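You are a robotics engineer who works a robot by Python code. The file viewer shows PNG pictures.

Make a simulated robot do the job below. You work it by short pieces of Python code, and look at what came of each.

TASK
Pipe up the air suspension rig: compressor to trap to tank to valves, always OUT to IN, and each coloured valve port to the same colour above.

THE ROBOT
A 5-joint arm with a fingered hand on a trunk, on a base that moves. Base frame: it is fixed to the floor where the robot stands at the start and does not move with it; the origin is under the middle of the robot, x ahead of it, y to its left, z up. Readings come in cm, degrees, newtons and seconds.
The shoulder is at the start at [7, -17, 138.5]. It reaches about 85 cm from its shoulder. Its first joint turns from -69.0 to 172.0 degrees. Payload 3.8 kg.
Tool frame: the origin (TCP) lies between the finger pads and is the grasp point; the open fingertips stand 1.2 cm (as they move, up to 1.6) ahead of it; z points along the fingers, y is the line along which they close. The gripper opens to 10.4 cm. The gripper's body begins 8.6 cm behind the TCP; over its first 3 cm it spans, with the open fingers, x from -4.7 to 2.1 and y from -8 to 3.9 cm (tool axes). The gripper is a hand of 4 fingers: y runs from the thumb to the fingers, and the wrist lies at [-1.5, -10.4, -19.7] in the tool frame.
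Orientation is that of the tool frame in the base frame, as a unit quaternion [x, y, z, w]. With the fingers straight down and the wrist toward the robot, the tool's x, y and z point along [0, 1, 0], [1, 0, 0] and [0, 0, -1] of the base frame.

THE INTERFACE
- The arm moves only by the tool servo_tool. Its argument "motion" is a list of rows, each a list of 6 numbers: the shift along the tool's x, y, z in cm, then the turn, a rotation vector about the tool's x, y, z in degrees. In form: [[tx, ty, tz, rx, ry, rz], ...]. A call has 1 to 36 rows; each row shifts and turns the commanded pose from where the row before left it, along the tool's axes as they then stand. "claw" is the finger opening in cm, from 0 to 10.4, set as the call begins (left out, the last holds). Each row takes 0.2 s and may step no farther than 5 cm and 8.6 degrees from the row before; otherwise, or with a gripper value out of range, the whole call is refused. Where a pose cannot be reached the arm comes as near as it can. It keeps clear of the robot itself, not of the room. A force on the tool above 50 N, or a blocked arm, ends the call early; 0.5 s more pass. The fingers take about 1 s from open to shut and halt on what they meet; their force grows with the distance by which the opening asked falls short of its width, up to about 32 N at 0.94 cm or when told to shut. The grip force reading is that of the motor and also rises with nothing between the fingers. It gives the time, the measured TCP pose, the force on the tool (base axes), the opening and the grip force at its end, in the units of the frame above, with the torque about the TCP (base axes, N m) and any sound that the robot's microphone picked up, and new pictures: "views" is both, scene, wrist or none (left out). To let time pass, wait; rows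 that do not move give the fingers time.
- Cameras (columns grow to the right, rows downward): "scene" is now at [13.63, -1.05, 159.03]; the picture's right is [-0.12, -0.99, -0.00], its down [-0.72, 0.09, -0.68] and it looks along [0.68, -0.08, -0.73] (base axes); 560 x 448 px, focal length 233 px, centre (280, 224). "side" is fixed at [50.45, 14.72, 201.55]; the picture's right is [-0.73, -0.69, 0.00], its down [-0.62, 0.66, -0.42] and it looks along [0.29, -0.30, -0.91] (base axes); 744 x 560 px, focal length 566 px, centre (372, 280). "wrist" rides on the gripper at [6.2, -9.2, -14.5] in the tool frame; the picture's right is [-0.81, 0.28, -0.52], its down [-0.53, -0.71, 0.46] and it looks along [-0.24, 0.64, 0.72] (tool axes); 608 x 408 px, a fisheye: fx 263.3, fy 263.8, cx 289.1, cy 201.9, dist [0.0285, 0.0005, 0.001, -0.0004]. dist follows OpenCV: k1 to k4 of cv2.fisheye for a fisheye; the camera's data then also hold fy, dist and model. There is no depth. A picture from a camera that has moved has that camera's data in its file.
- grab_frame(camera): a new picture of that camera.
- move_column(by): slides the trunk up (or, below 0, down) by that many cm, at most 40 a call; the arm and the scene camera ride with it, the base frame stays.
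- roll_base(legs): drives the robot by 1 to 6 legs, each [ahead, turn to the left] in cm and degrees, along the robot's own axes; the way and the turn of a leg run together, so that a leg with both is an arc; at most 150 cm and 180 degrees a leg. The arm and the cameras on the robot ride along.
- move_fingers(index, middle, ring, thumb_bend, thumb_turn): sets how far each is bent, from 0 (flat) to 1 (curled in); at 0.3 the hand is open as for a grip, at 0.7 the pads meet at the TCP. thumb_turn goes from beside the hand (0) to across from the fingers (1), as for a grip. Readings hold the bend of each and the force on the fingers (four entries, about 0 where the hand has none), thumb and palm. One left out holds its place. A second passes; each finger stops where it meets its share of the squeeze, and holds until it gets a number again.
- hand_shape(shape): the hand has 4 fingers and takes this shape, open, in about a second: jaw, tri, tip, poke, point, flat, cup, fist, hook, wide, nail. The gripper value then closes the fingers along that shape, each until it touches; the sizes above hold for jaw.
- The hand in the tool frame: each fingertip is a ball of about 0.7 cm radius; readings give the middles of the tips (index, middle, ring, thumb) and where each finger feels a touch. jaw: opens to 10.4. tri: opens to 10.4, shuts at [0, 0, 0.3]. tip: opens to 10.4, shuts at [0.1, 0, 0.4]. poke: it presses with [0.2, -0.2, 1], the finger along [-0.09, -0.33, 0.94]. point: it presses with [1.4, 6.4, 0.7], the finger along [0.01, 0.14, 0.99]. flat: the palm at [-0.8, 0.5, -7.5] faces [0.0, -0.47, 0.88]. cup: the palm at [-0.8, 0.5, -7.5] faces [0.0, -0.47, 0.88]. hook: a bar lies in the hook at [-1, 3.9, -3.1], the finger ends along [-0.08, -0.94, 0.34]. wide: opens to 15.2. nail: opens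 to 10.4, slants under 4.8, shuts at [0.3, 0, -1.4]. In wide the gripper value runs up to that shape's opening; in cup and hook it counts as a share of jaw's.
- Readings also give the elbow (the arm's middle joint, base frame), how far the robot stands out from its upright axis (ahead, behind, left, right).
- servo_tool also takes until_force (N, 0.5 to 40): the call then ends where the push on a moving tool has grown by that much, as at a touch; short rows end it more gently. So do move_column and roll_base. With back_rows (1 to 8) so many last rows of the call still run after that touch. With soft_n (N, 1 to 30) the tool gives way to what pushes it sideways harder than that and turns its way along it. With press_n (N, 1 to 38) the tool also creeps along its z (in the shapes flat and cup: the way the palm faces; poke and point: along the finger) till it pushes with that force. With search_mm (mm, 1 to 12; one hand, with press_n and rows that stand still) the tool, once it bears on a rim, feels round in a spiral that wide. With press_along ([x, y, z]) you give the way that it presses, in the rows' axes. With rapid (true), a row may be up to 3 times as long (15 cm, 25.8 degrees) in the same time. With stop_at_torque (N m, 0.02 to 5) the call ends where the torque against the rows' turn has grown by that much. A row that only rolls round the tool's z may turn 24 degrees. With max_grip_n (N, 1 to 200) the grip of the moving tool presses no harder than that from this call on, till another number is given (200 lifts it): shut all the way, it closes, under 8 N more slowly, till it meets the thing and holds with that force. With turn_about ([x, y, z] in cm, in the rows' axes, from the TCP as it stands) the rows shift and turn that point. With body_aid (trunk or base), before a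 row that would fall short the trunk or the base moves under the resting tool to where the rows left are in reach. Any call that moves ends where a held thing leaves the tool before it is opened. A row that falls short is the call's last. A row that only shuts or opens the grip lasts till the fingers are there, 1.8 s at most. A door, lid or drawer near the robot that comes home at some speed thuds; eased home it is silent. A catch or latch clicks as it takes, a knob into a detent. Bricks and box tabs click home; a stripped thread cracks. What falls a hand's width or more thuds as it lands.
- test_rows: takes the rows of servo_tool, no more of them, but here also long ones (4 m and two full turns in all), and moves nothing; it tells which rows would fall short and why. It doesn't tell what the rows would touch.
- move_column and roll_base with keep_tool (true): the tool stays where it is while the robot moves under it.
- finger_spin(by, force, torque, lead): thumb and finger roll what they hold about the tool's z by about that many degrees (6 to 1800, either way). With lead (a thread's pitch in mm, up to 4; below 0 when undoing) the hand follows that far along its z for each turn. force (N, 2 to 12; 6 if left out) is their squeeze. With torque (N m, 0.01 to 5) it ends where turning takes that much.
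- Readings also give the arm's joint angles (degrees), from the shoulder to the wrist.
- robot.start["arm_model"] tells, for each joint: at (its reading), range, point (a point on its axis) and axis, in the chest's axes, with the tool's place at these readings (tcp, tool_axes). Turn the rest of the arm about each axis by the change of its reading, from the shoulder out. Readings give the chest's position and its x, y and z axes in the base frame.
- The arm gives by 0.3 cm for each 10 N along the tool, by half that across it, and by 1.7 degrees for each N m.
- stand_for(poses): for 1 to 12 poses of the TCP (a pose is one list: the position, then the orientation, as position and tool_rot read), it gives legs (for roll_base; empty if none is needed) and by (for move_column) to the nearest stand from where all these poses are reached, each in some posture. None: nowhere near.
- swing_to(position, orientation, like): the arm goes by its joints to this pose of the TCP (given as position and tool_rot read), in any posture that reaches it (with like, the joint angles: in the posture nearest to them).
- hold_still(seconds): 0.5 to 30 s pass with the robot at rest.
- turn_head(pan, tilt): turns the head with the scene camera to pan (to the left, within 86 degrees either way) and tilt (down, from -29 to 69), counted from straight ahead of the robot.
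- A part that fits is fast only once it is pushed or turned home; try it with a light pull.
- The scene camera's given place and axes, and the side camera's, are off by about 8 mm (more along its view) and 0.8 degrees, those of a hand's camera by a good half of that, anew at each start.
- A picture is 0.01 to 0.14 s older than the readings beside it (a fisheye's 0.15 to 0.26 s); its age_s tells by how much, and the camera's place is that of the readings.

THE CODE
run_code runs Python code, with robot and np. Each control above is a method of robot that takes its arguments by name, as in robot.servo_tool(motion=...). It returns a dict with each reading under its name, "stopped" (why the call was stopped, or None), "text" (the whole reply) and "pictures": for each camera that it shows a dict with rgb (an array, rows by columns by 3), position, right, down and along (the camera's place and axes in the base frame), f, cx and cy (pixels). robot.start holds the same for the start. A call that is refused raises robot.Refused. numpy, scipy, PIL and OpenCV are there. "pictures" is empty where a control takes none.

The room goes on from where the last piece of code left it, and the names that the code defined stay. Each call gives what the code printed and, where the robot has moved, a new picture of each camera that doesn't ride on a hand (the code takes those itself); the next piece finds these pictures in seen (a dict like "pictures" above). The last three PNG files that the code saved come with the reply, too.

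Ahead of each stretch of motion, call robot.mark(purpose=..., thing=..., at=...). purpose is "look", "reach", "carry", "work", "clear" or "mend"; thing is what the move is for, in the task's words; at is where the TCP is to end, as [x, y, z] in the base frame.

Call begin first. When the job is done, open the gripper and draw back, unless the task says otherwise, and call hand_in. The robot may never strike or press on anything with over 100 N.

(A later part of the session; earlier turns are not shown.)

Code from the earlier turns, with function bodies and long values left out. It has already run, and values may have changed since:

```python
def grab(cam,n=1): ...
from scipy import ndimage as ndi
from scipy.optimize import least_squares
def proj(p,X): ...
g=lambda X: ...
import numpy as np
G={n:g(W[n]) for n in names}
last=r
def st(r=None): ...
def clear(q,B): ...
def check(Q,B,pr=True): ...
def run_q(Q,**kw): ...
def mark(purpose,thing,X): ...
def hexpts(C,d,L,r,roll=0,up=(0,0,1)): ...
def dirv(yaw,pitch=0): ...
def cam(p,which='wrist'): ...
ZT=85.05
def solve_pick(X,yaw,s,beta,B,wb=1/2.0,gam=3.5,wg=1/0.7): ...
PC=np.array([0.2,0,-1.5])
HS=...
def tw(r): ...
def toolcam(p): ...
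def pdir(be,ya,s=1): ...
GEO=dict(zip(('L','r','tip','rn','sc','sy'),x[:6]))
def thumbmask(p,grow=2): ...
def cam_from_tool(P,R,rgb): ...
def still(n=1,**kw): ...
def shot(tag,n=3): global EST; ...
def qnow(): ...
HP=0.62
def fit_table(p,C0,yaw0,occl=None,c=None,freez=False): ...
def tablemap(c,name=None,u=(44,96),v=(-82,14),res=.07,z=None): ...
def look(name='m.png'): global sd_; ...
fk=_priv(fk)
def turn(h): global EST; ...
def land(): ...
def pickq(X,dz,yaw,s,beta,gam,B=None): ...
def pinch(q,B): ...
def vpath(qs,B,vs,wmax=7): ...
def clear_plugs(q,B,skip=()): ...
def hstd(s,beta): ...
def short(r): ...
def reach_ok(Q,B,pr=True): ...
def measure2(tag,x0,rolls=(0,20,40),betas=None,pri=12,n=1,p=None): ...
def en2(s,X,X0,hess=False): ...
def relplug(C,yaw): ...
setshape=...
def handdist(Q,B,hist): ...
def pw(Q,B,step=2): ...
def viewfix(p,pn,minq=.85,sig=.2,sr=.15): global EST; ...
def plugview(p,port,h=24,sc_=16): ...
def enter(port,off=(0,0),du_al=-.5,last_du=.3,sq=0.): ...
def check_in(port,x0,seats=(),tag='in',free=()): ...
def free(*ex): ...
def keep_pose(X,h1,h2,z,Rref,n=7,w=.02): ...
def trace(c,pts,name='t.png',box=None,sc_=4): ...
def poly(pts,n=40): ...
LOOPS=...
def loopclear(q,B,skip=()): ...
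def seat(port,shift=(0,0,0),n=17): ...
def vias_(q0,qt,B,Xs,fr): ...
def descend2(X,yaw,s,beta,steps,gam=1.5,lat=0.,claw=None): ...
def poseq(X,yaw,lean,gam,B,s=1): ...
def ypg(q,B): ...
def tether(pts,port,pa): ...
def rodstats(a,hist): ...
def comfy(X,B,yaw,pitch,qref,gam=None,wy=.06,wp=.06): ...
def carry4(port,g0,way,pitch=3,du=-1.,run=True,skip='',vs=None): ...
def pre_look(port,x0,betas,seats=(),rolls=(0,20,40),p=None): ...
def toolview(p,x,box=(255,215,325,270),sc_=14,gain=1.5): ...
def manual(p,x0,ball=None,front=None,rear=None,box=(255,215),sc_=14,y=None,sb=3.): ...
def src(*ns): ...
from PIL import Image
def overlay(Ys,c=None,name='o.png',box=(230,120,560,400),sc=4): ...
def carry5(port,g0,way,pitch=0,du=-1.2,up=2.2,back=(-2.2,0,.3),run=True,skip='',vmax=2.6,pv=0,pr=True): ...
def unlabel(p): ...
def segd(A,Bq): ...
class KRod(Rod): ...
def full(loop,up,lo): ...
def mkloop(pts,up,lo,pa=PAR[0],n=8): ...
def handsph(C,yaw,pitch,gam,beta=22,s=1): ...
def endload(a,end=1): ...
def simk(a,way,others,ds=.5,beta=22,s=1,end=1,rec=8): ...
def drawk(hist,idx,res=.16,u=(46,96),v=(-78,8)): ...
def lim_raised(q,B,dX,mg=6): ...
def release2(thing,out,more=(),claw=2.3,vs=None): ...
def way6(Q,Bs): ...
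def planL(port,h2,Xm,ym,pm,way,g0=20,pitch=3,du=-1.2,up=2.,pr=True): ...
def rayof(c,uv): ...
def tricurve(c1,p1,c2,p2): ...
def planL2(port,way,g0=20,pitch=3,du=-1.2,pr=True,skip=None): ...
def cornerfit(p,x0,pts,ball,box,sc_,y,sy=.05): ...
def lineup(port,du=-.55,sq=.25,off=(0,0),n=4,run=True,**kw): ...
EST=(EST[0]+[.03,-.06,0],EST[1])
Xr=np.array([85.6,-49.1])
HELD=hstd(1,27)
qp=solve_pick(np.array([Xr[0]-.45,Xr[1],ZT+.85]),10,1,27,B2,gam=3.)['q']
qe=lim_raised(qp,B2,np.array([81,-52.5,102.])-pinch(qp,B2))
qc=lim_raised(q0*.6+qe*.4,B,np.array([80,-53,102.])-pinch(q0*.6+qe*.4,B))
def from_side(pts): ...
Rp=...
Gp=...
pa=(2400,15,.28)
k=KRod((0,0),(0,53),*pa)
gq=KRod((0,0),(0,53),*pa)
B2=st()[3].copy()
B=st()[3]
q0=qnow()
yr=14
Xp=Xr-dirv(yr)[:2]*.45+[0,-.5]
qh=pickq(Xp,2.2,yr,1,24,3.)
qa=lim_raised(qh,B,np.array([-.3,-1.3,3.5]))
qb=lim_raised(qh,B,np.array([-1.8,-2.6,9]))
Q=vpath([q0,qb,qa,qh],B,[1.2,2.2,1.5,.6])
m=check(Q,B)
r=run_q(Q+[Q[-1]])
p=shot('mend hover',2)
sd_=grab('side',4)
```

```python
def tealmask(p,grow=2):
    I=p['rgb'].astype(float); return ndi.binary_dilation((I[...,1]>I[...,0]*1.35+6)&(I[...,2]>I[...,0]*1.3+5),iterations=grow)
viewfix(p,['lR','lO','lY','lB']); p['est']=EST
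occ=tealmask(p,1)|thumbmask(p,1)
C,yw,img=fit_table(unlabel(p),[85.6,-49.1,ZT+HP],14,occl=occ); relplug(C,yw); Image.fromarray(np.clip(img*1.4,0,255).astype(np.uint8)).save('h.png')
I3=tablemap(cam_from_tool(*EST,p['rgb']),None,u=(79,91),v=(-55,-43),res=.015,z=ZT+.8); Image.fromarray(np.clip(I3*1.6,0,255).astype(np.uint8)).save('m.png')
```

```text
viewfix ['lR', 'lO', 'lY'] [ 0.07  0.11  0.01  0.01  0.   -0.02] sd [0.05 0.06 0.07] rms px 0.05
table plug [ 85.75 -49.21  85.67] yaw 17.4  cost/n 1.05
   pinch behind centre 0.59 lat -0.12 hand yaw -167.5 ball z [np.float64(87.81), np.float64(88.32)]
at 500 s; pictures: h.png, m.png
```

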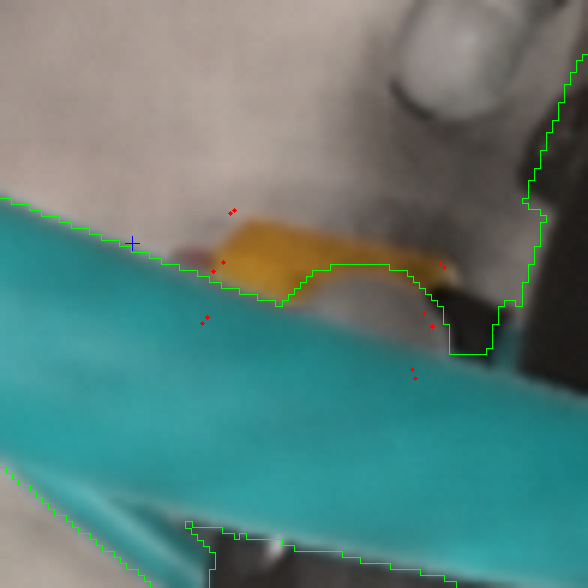

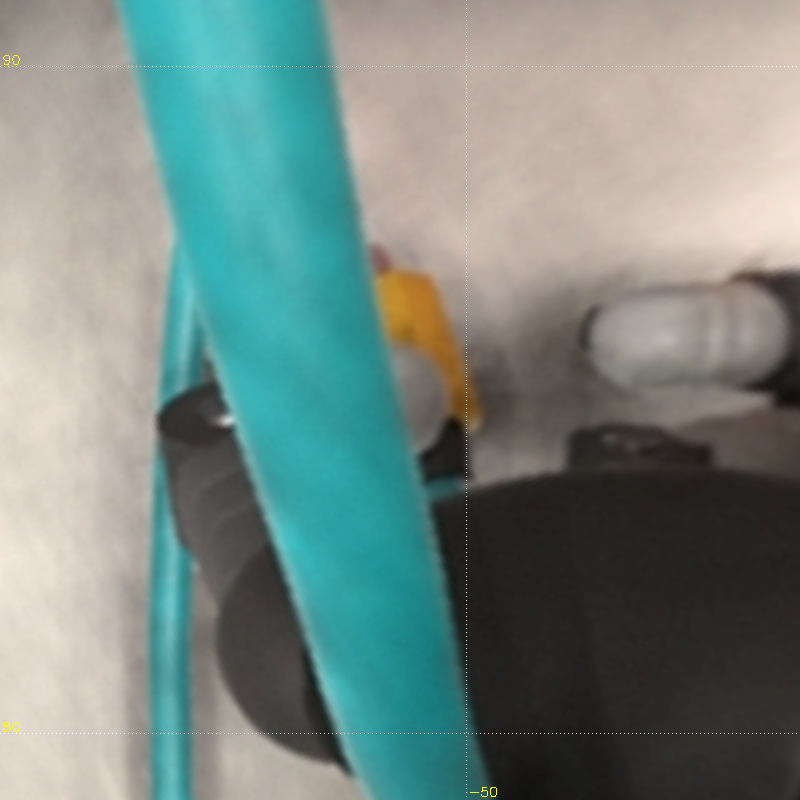

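```python
C=np.array([85.62,-49.2,ZT+HP]); yw=17
B=st()[3]; d_=dirv(yw)[:2]; n_=np.array([-d_[1],d_[0]]); dE=(EST[0]-st()[0])[:2]; print(dE)
qs=[pickq(C[:2]-d_*.4-n_*.2,1.1,yw,1,24,2.),pickq(C[:2]-d_*.4-n_*.2,.15,yw,1,24,2.)]
Q=vpath([qnow()]+qs,B,[.7,.6,.35]); m=check(Q,B); assert m>.1 and reach_ok(Q,B)
r=run_q(Q); assert not short(r) and not r['stopped']; r=land()
p=shot('mend landed',2); Image.fromarray(np.clip(p['rgb']*1.4,0,255).astype(np.uint8)).resize((1216,816),Image.LANCZOS).save('w.png')
viewfix(p,['lR','lO','lY','lB']); p['est']=EST
C2,yw2,img=fit_table(unlabel(p),C,yw,occl=tealmask(p,1)|thumbmask(p,1)); relplug(C2,yw2); Image.fromarray(np.clip(img*1.4,0,255).astype(np.uint8)).save('h.png')
```

```text
[0.08 0.18]
   pickq [ 85.3 -49.5] 1.1 True [-0.6 -0.1 -0. ] [ 10.  34.  83. -70.  95.]
   pickq [ 85.3 -49.5] 0.15 True [0.3 0.  0. ] [ 10.  34.  82. -67.  94.]
rows 4 minclear (0.39, 2, 0) at 3 margin 43.7
 tcp [[85.6, -49.3, 86.0], [85.7, -49.4, 85.4], [85.7, -49.3, 85.0], [85.7, -49.3, 84.6]] [ 85.69 -49.33  84.6 ]
t=501.1 stop=None P=[ 85.82 -49.52  84.76] q=[ 10.1  33.8  81.6 -67.4  93.6] B=[ 23.95 -11.98  11.14 130.7 ] F=[0.9 0.  2.5] w=2.25 gf=0.0 {"joints allow a turn about the tool's z of": [20.0, -10.0]}
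   err [ 0.13 -0.19  0.16] [-0.09  0.   -0.12]
t=502.0 stop=None P=[ 85.88 -49.25  84.52] q=[ 10.2  33.7  81.3 -67.3  93.6] B=[ 23.95 -11.99  11.14 130.7 ] F=[ 1.7 -0.6  2.3] w=2.29 gf=0.0 {'mean force': [1.42, 0.1, 2.12], "joints allow a turn about the tool's z of": [20.0, -10.0]}
   touch w [] balls [array([ 86.07, -51.23,  85.69]), array([ 85.01, -47.63,  86.04])] ff [0.1, 0.2, 0.1, 0.1, 0.1, 0.1]
   torque [ 0.1   0.07 -0.04]
   viewfix ['lY'] [ 0.16  0.07  0.01 -0.    0.    0.02] sd [0.08 0.16 0.11] rms px 0.02
table plug [ 85.95 -49.24  85.67] yaw 17.3  cost/n 1.49
   pinch behind centre 0.32 lat -0.06 hand yaw -162.8 ball z [np.float64(85.7), np.float64(86.05)]
at 502 s; pictures: scene, side, w.png, h.png
```

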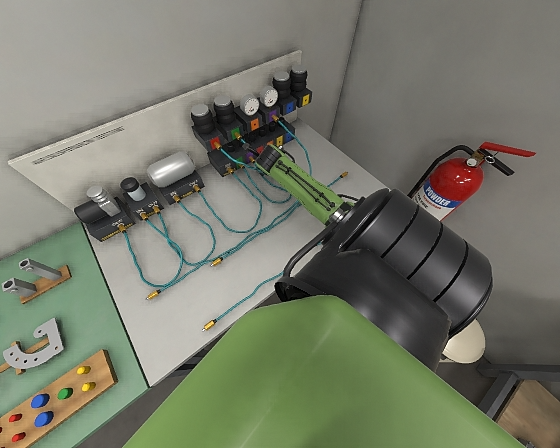

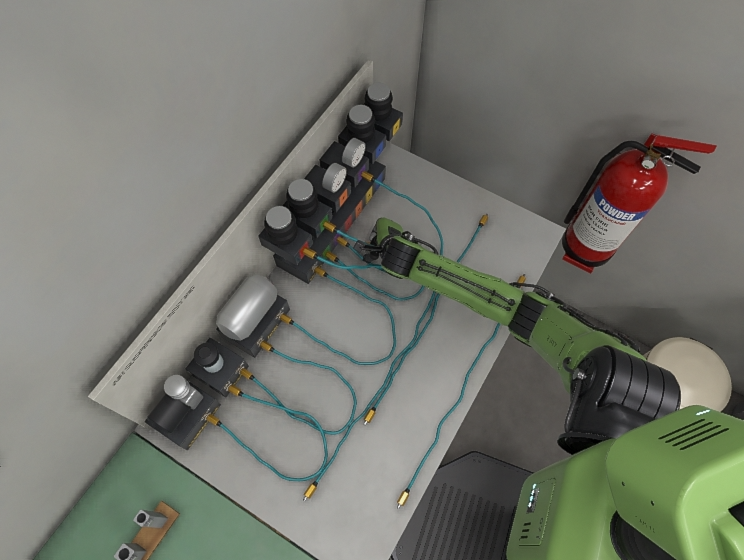

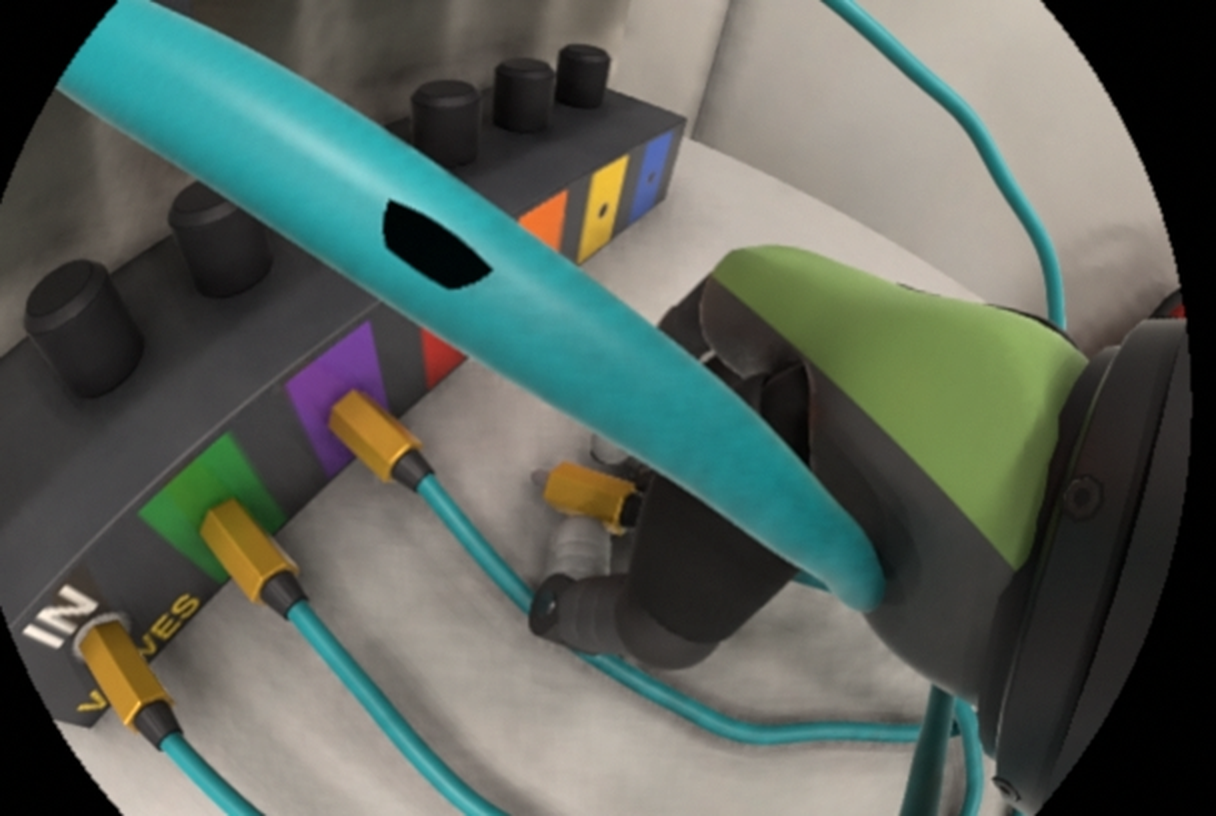

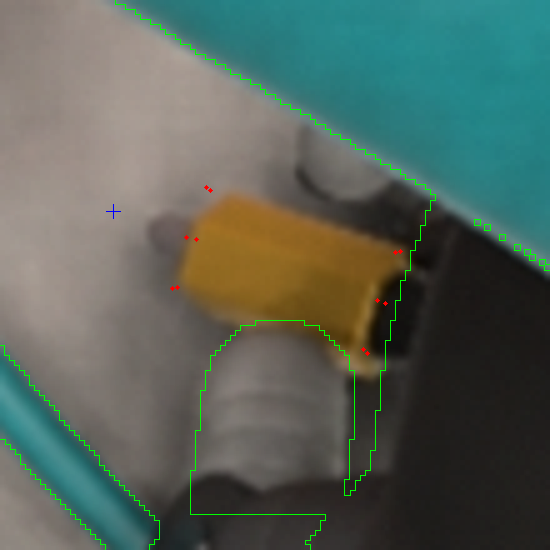

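```python
box=(255,215,335,280)
x0=np.array([.5,-.1,-1.1,42,0,0.]); HELD['s']=1
Image.fromarray(toolview(p,x0,box,14,1.9)).save('t.png')
C2,yw2,img=fit_table(unlabel(p),C,yw,occl=tealmask(p,1)|thumbmask(p,1),freez=True); relplug(C2,yw2); Image.fromarray(np.clip(img*1.4,0,255).astype(np.uint8)).save('h.png')
```

```text
table plug [ 85.94 -49.47  85.3 ] yaw 49.6 [ 40.37 -20.77] cost/n 1.63
   pinch behind centre 0.13 lat 0.26 hand yaw -162.8 ball z [np.float64(85.7), np.float64(86.05)]
at 502 s; pictures: t.png, h.png
```

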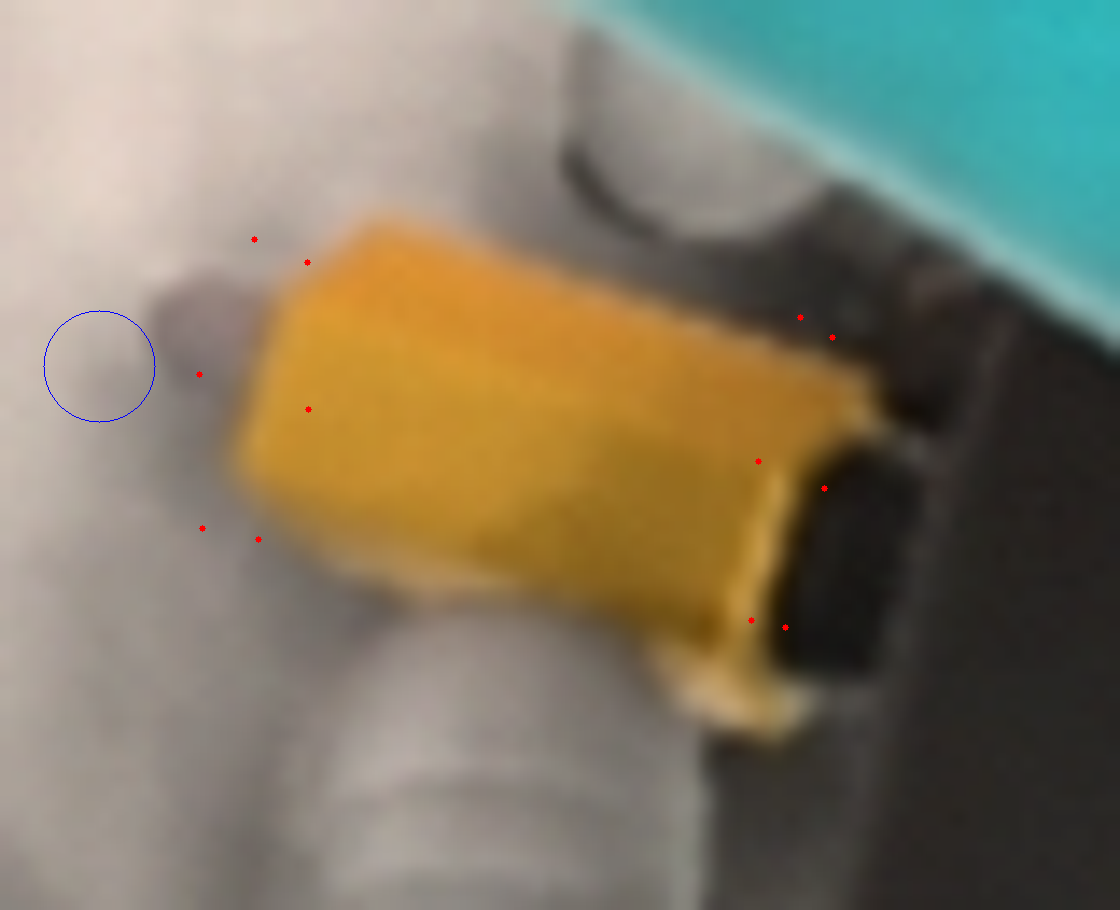

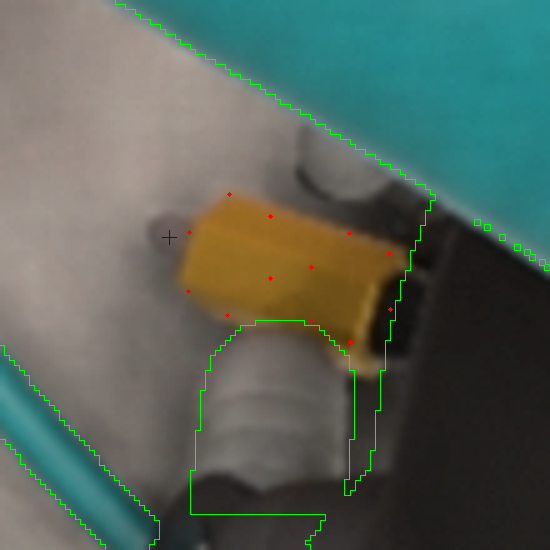

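```python
c=toolcam(p); uv=np.array([(385,208),(275,300),(232,462),(320,562),(870,375),(780,470),(725,650),(770,745)],float)/14+box[:2]; ball=np.array((205,328))/14+box[:2]
def res(z,w):
    d=pdir(z[3],z[4],1); H_=proj(c,np.array(hexpts(z[:3],d,GEO['L'],GEO['r'],z[5],(0,0,-1)))); D=uv[:,None]-H_[None]; k=np.linalg.norm(D,axis=-1).argmin(1); S_=z[:3]+d*(GEO['tip']-.25)
    return np.r_[(D[np.arange(len(uv)),k]/.6).ravel(),(proj(c,S_)-ball)/.6,w*((EST[0]+EST[1]@S_)[2]-ZT-.25)/.05]
for w in (0,1):
    so=min((least_squares(res,np.r_[.2,-.1,-1.6,be,0,ro],args=(w,)) for ro in (0,20,40) for be in (50,65)),key=lambda s_:s_.cost); z=so.x; d=pdir(z[3],z[4],1)
    print(w,z.round(2),round(so.cost,1),'C',EST[0]+EST[1]@z[:3],'S',EST[0]+EST[1]@(z[:3]+d*1.94),'dir',EST[1]@d)
xt=z; Image.fromarray(toolview(p,xt,box,14,1.9)).save('t.png'); print(last['fingertips'])
```

```text
0 [ 0.57 -0.64 -1.92 51.27 16.96  2.62] 7.0 C [ 85.58 -48.74  86.54] S [ 87.31 -48.77  85.66] dir [ 0.89 -0.01 -0.45]
1 [ 0.42 -0.42 -1.58 49.63 16.07  4.33] 9.2 C [ 85.65 -48.94  86.16] S [ 87.4  -48.93  85.33] dir [ 0.9   0.01 -0.43]
[[0.13, 1.9, -1.3], [-0.79, -0.42, -4.71], [-2.5, -0.7, -5.49], [0.27, -1.86, -1.47]]
at 502 s; pictures: t.png
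```

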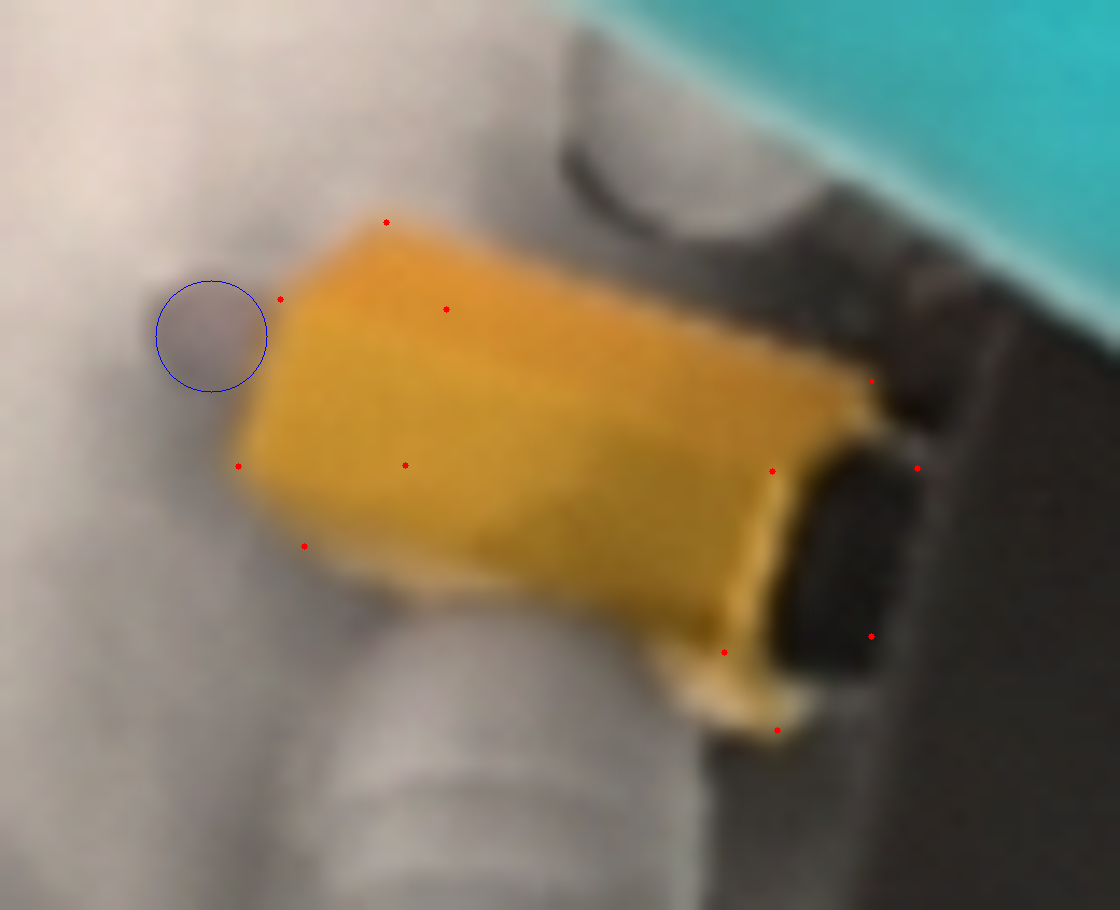

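```python
B=st()[3]; Xp=np.array([85.3,-49.1])
qh=pickq(Xp,1.5,7,1,20,6.); qa=lim_raised(qnow(),B,np.array([0,0,.8]))
Q=vpath([qnow(),qa,qh],B,[.6,.9,.6]); m=check(Q,B); print(clear_plugs(qh,B),fk(qh,B)[0]+fk(qh,B)[1]@HS[17,:3]); assert m>.1 and reach_ok(Q,B)
r=run_q(Q+[Q[-1]]); print(g(r['wrist_torque']),r['finger forces'])
p=shot('mend hover2',2); Image.fromarray(np.clip(p['rgb']*1.4,0,255).astype(np.uint8)).resize((1216,816),Image.LANCZOS).save('w.png')
viewfix(p,['lR','lO','lY','lB']); p['est']=EST
Image.fromarray(toolview(p,xt,box,14,1.9)).save('t.png')
```

```text
pickq [ 85.3 -49.1] 1.5 True [0.7 0.1 0. ] [ 16.  32.  80. -79.  97.]
rows 5 minclear (0.87, 2, 0) at 0 margin 35.5
 tcp [[86.1, -49.1, 85.1], [85.6, -49.3, 85.2], [85.5, -49.3, 85.5], [85.6, -49.2, 85.8], [85.6, -48.9, 85.9]] [ 85.6  -48.9   85.93]
(0.44, 'lP', [0.2, -2.8, -1.8]) [ 85.19 -40.89 103.41]
t=504.0 stop=None P=[ 85.59 -49.06  85.99] q=[ 14.8  32.6  81.2 -79.3  97.1] B=[ 23.95 -12.    11.14 130.69] F=[ 0.1 -0.1 -0.1] w=2.29 gf=0.1 {"joints allow a turn about the tool's z of": [20.0, 0.0]}
   err [-0.01 -0.16  0.06] [-0.43 -0.32  0.28]
[-0.02  0.02 -0.03] [0.0, 0.1, 0.1, 0.0, 0.0, 0.0]
   viewfix ['lR', 'lO', 'lY'] [ 0.    0.12  0.03 -0.06 -0.    0.07] sd [0.04 0.06 0.07] rms px 0.1
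at 504 s; pictures: scene, side, w.png, t.png
```

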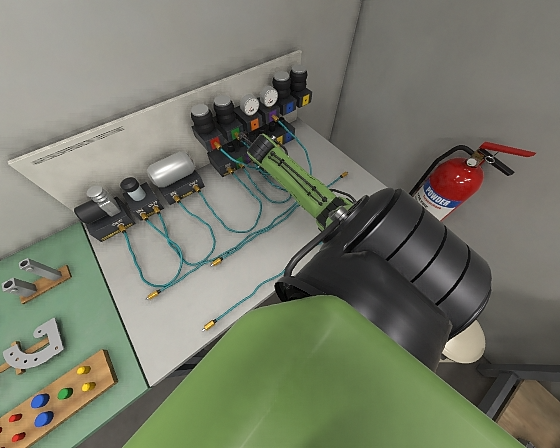

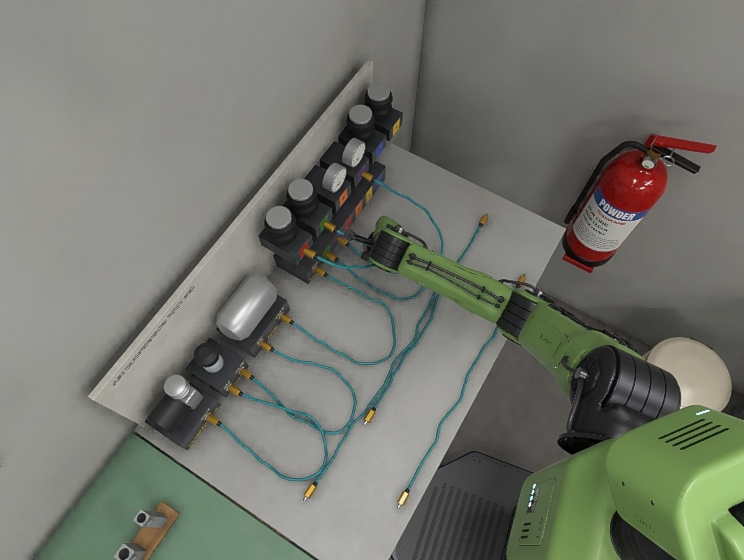

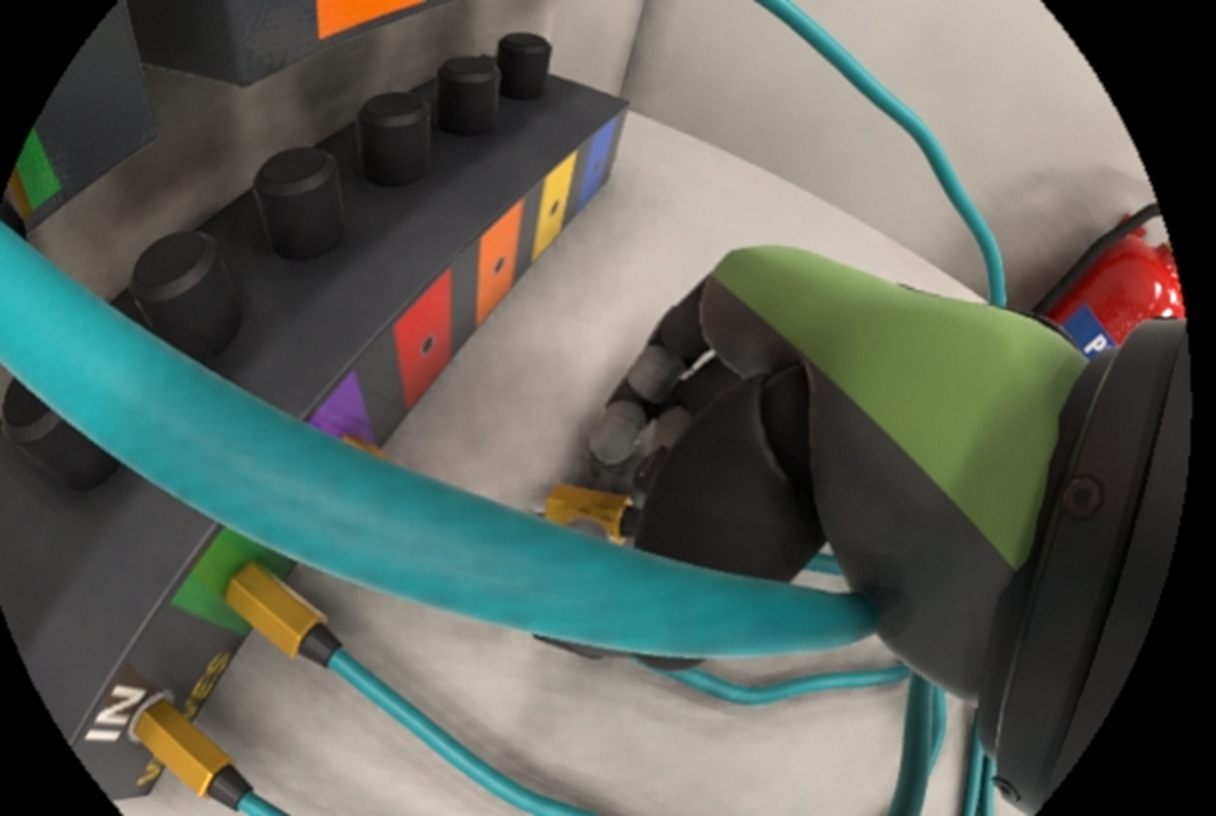

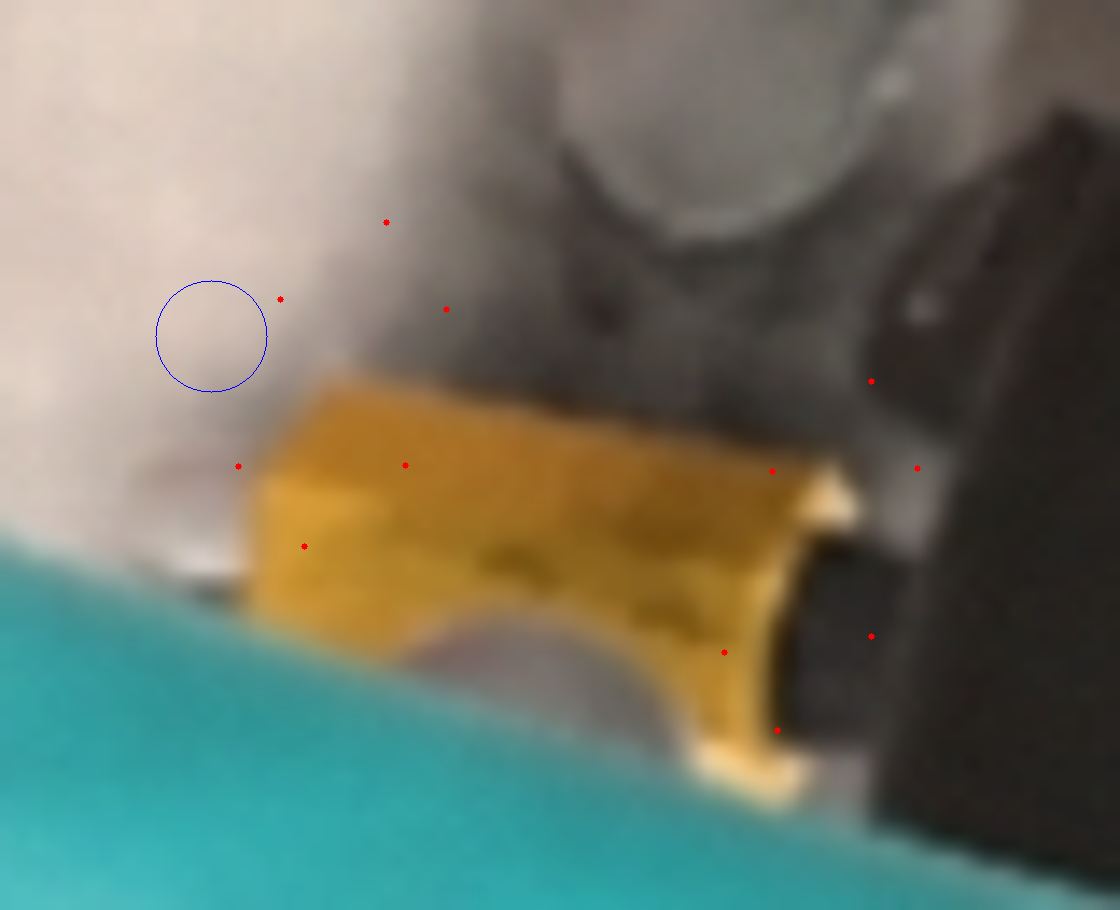

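```python
def tiltfit(p,pts,ball,z0,box,sc_=14):
    c=toolcam(p); uv=np.array(pts,float)/sc_+box[:2]; bl=np.array(ball)/sc_+box[:2]
    def res(z):
        d=pdir(z[3],z[4],1); Hh=np.array(hexpts(z[:3],d,GEO['L'],GEO['r'],z[5],(0,0,-1))); H_=proj(c,Hh); D=uv[:,None]-H_[None]; k=np.linalg.norm(D,axis=-1).argmin(1); S_=z[:3]+d*(GEO['tip']-.25)
        lo=min((EST[0]+EST[1]@S_)[2]-.25,(EST[0]+Hh@EST[1].T)[:,2].min())
        return np.r_[(D[np.arange(len(uv)),k]/.6).ravel(),(proj(c,S_)-bl)/.7,(lo-ZT)/.04]
    so=min((least_squares(res,np.r_[z0[:3],be,0,ro]) for ro in (0,20,40) for be in (30,45)),key=lambda s_:s_.cost); z=so.x; d=pdir(z[3],z[4],1); dw=EST[1]@d
    print(z.round(2),round(so.cost,1),'C',EST[0]+EST[1]@z[:3],'yaw',np.degrees(np.arctan2(dw[1],dw[0])).round(1),'pitch',np.degrees(np.arcsin(dw[2])).round(1)); return z
xt=tiltfit(p,[(338,372),(255,480),(243,615),(838,462),(762,575),(748,735),(780,805)],(185,520),[.9,-.1,-.2],box)
Image.fromarray(toolview(p,xt,box,14,1.9)).save('t.png'); P_,R_=EST; print('knuckle',P_+R_@[-1,.1,-2.4],'pinch',P_+R_@PC, 'relief end',P_+R_@(xt[:3]-pdir(xt[3],xt[4],1)*2.0))
```

```text
[-0.22 -0.21 -0.38 48.15  5.85 13.29] 6.6 C [ 85.2  -48.74  86.25] yaw 4.5 pitch -28.3
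knuckle [ 83.85 -49.4   87.84] pinch [ 85.25 -49.06  87.42] relief end [ 83.44 -48.88  87.2 ]
at 504 s; pictures: t.png
```

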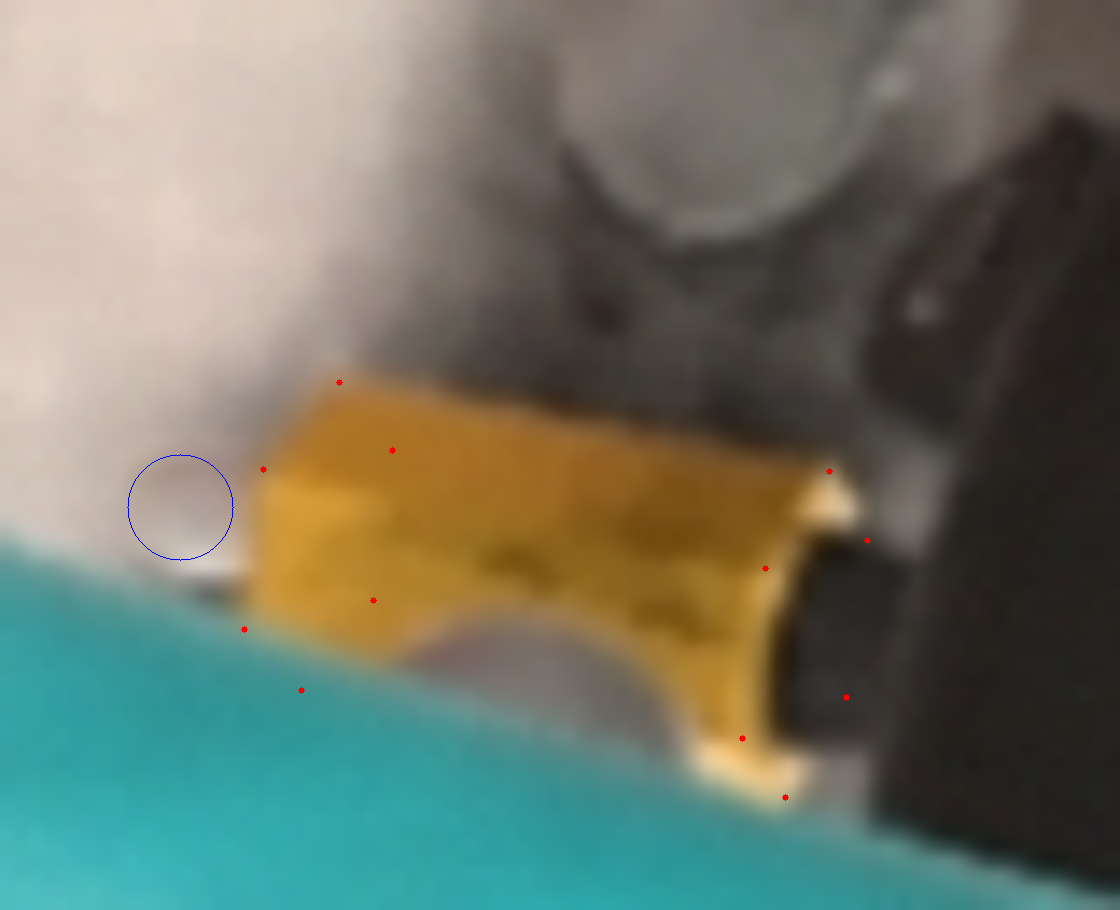

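```python
B=st()[3]; Xp=np.array([84.55,-48.62])
qs=[pickq(Xp+[.15,0],1.45,6,1,20,6.),pickq(Xp,.7,6,1,20,6.),pickq(Xp,.15,6,1,20,6.)]
Q=vpath([qnow()]+qs,B,[.45,.45,.35,.25]); m=check(Q,B); print(clear_plugs(qs[-1],B),fk(qs[-1],B)[0]+fk(qs[-1],B)[1]@HS[17,:3],fk(qs[-1],B)[0]+fk(qs[-1],B)[1]@[-1,.1,-2.4]); assert m>0 and reach_ok(Q,B)
r=run_q(Q+[Q[-1]]); tw(r); print(g(r['wrist_torque']))
p=shot('mend landed2',2); Image.fromarray(np.clip(p['rgb']*1.4,0,255).astype(np.uint8)).resize((1216,816),Image.LANCZOS).save('w.png')
Image.fromarray(toolview(p,[.55,-.1,-1.1,28,0,0],box,14,1.9)).save('t.png')
```

```text
pickq [ 84.7 -48.6] 1.45 True [1.7 0.2 0.1] [ 14.  32.  82. -80.  98.]
   pickq [ 84.6 -48.6] 0.7 True [2.3 0.3 0.1] [ 14.  32.  82. -79.  97.]
   pickq [ 84.6 -48.6] 0.15 True [2.8 0.4 0.1] [ 14.  32.  81. -78.  97.]
rows 6 minclear (0.16, 2, 0) at 5 margin 34.6
 tcp [[85.2, -48.5, 86.0], [84.9, -48.4, 85.8], [84.9, -48.4, 85.4], [84.8, -48.4, 85.1], [84.8, -48.4, 84.8], [84.8, -48.4, 84.6]] [ 84.85 -48.41  84.58]
(0.76, 'uG', [6.3, -9.8, -15.3]) [ 84.3 -40.5 102.1] [ 83.15 -48.98  86.47]
t=505.7 stop=None P=[ 84.66 -48.5   84.55] q=[ 13.1  32.   81.4 -77.9  97.3] B=[ 23.94 -11.98  11.14 130.7 ] F=[0.4 0.  2. ] w=2.28 gf=0.0 {"joints allow a turn about the tool's z of": [10.0, 0.0]}
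   err [-0.19 -0.1  -0.03] [-0.22  0.07 -0.04]
   touch w [] balls [array([ 84.65, -50.55,  85.6 ]), array([ 84.12, -46.83,  86.23])] ff [0.1, 0.1, 0.0, 0.1, 0.0, 0.0]
[ 0.03  0.04 -0.01]
at 506 s; pictures: scene, side, w.png, t.png
```

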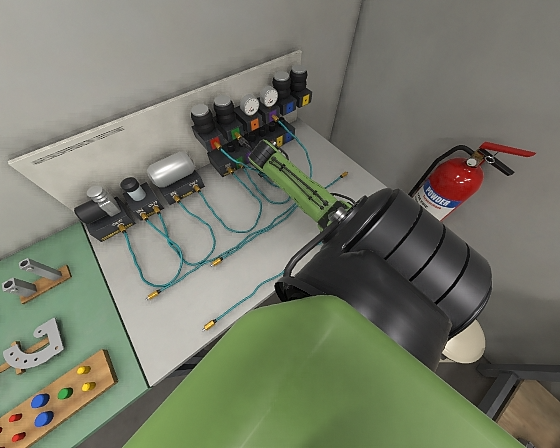

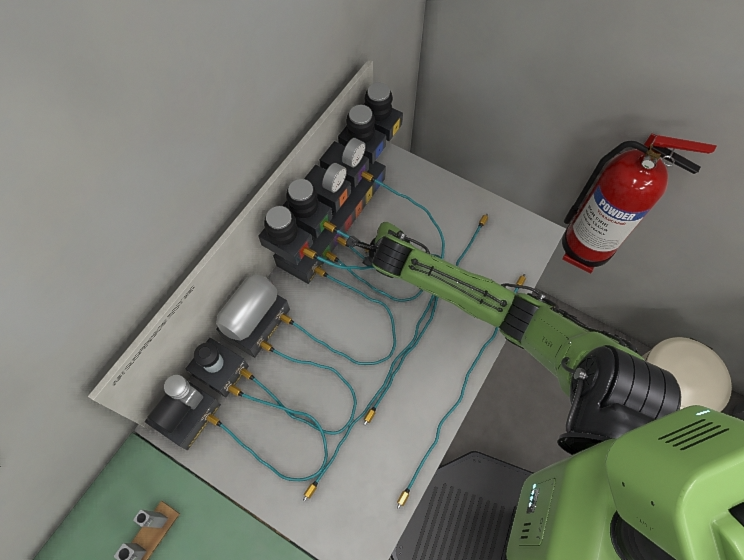

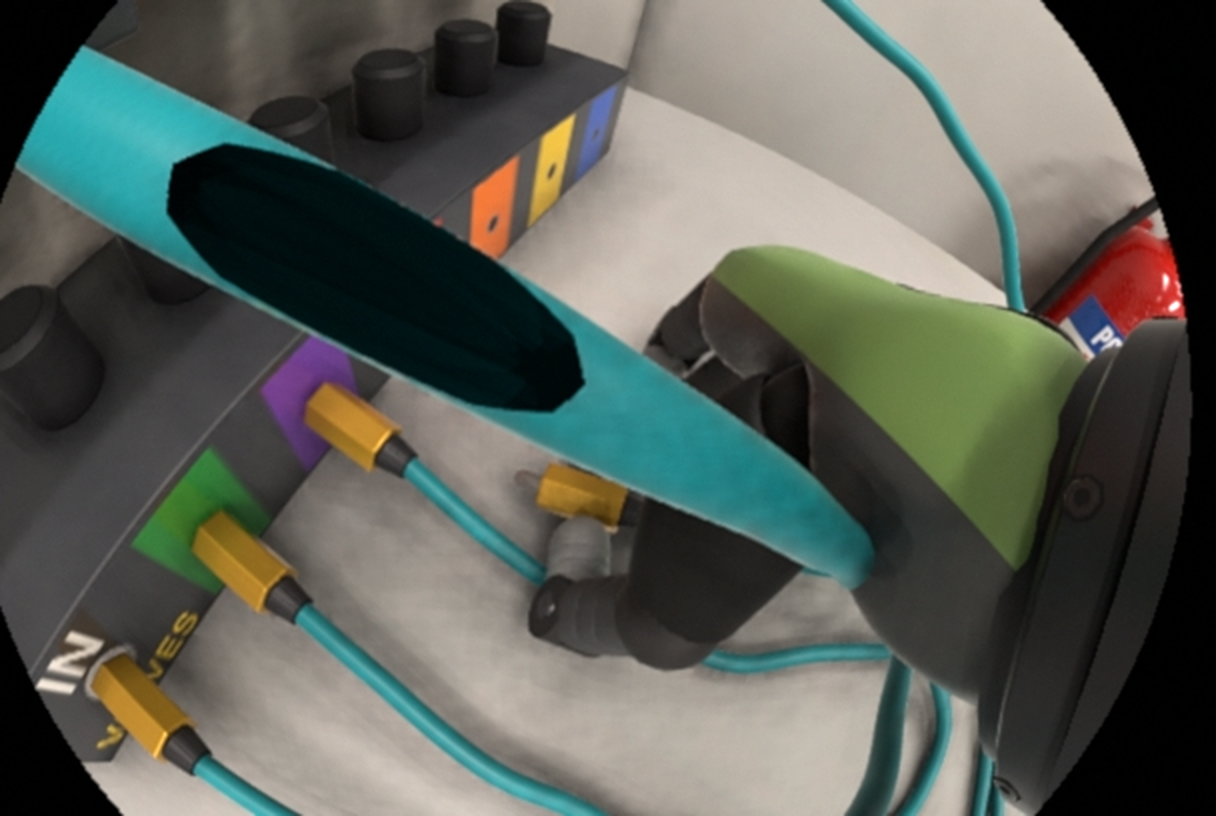

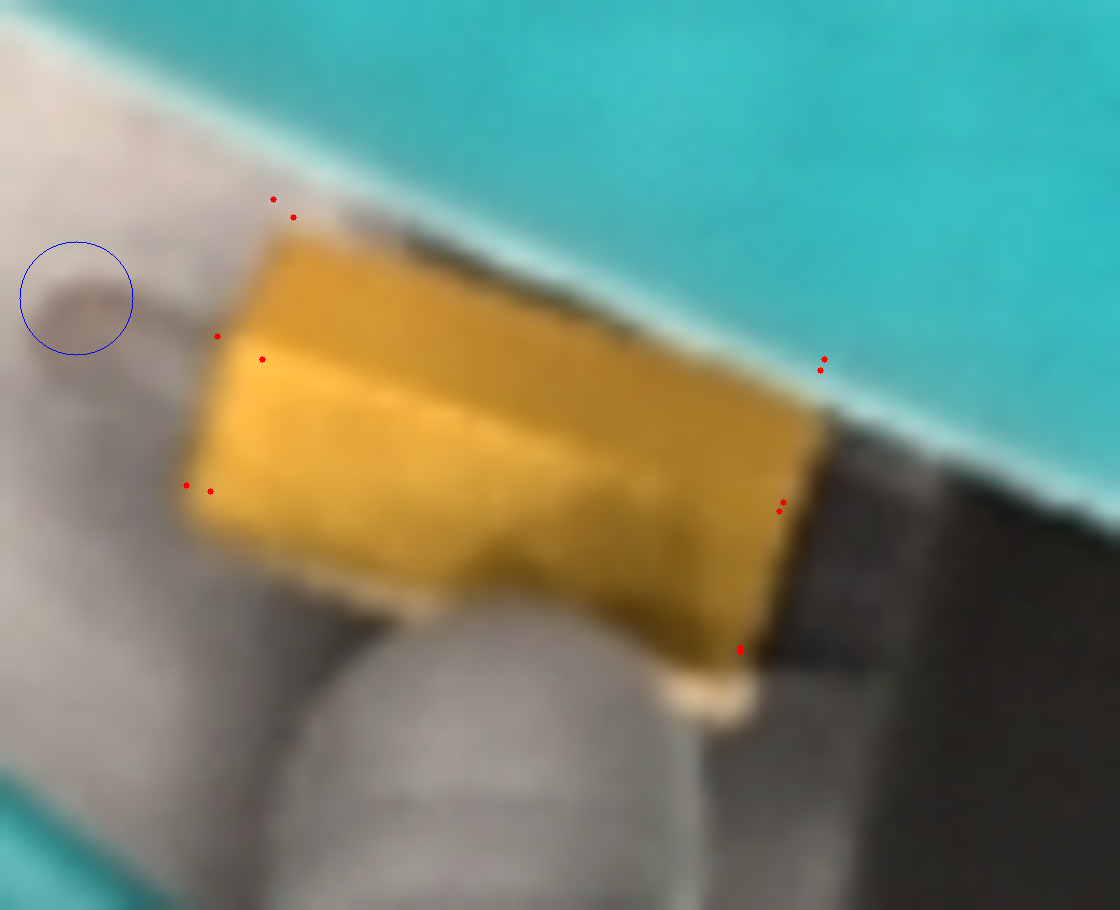

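```python
xt=tiltfit(p,[(290,222),(238,340),(182,500),(830,425),(745,665),(730,722)],(88,335),[.55,-.1,-1.1],box); print(last['fingertips'])
Image.fromarray(toolview(p,xt,box,14,1.9)).save('t.png')
```

```text
[ 0.52 -0.34 -1.23 28.81  1.45 11.77] 5.5 C [ 84.82 -48.23  85.92] yaw 8.3 pitch -8.8
[[0.13, 1.9, -1.3], [-0.79, -0.42, -4.71], [-2.5, -0.7, -5.49], [0.25, -1.91, -1.49]]
at 506 s; pictures: t.png
```

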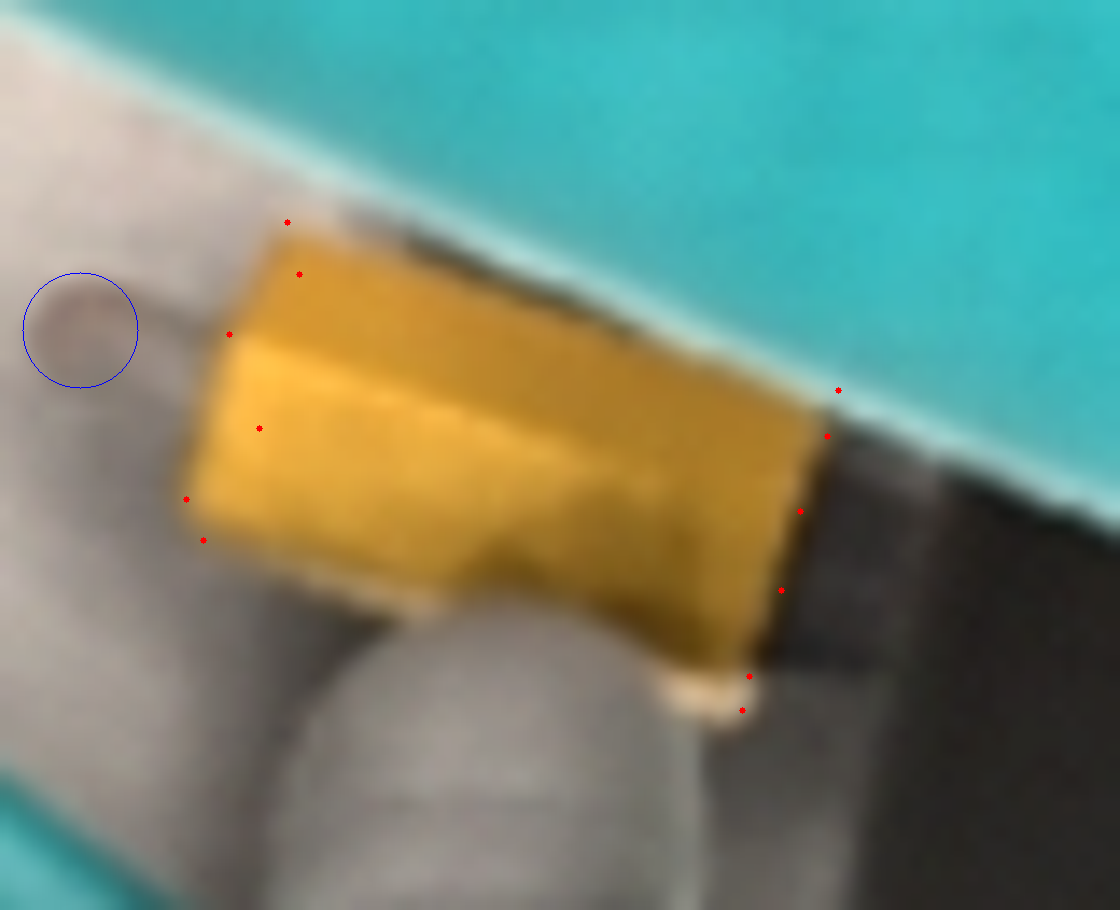

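```python
r=still(6,claw=0,max_grip_n=200); tw(r); t=r.get('touch')
p=shot('L6 reheld',2); HELD['s']=1
def measure3(tag,x0,p,rolls=(0,20,40),betas=None,pri=12):
    global thumbmask
    tm=thumbmask; tl=tealmask(p,1); thumbmask=lambda p_,grow=2:tm(p_,grow)|tl
    try: x_,img,_=measure2(tag,x0,rolls=rolls,betas=betas,pri=pri,p=unlabel(p))
    finally: thumbmask=tm
    return x_,img
x,img=measure3('L6 reheld',[.55,-.15,-1.25,29,0,12],p); Image.fromarray(toolview(p,x,box,14,1.9)).save('t.png')
```

```text
t=507.7 stop=None P=[ 84.64 -48.54  84.55] q=[ 13.1  32.1  81.4 -77.9  97.3] B=[ 23.95 -11.98  11.14 130.69] F=[-0.4  0.9  0.8] w=0.49 gf=32.6 {'mean force': [0.08, 0.65, 1.3], 'touch': [[0.42, 0.6, -1.18], None, None, [0.23, -0.7, -1.4]], "joints allow a turn about the tool's z of": [10.0, 0.0]}
   touch w [array([ 84.74, -49.26,  85.73]), None, None, array([ 84.3 , -48.04,  86.01])] balls [array([ 84.74, -49.56,  85.74]), array([ 84.29, -47.63,  86.28])] ff [31.5, 0.0, 0.0, 0.0, 29.3, 0.0]
    L6 reheld 1.72 [ 0.54 -0.01 -1.23 30.19  3.61 30.46] tip [ 2.43  0.13 -0.13]
    L6 reheld 1.77 [ 0.54  0.   -1.23 30.1   4.03  6.72] tip [ 2.43  0.15 -0.14]
    L6 reheld 1.77 [ 0.55 -0.03 -1.28 31.04  4.58  7.97] tip [ 2.42  0.14 -0.15]
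   tip [ 87.02 -48.34  85.49] S [ 86.77 -48.36  85.53] dir [ 0.98  0.11 -0.18] tmid [ 0.33 -0.05 -1.29]
at 508 s; pictures: scene, side, t.png
```

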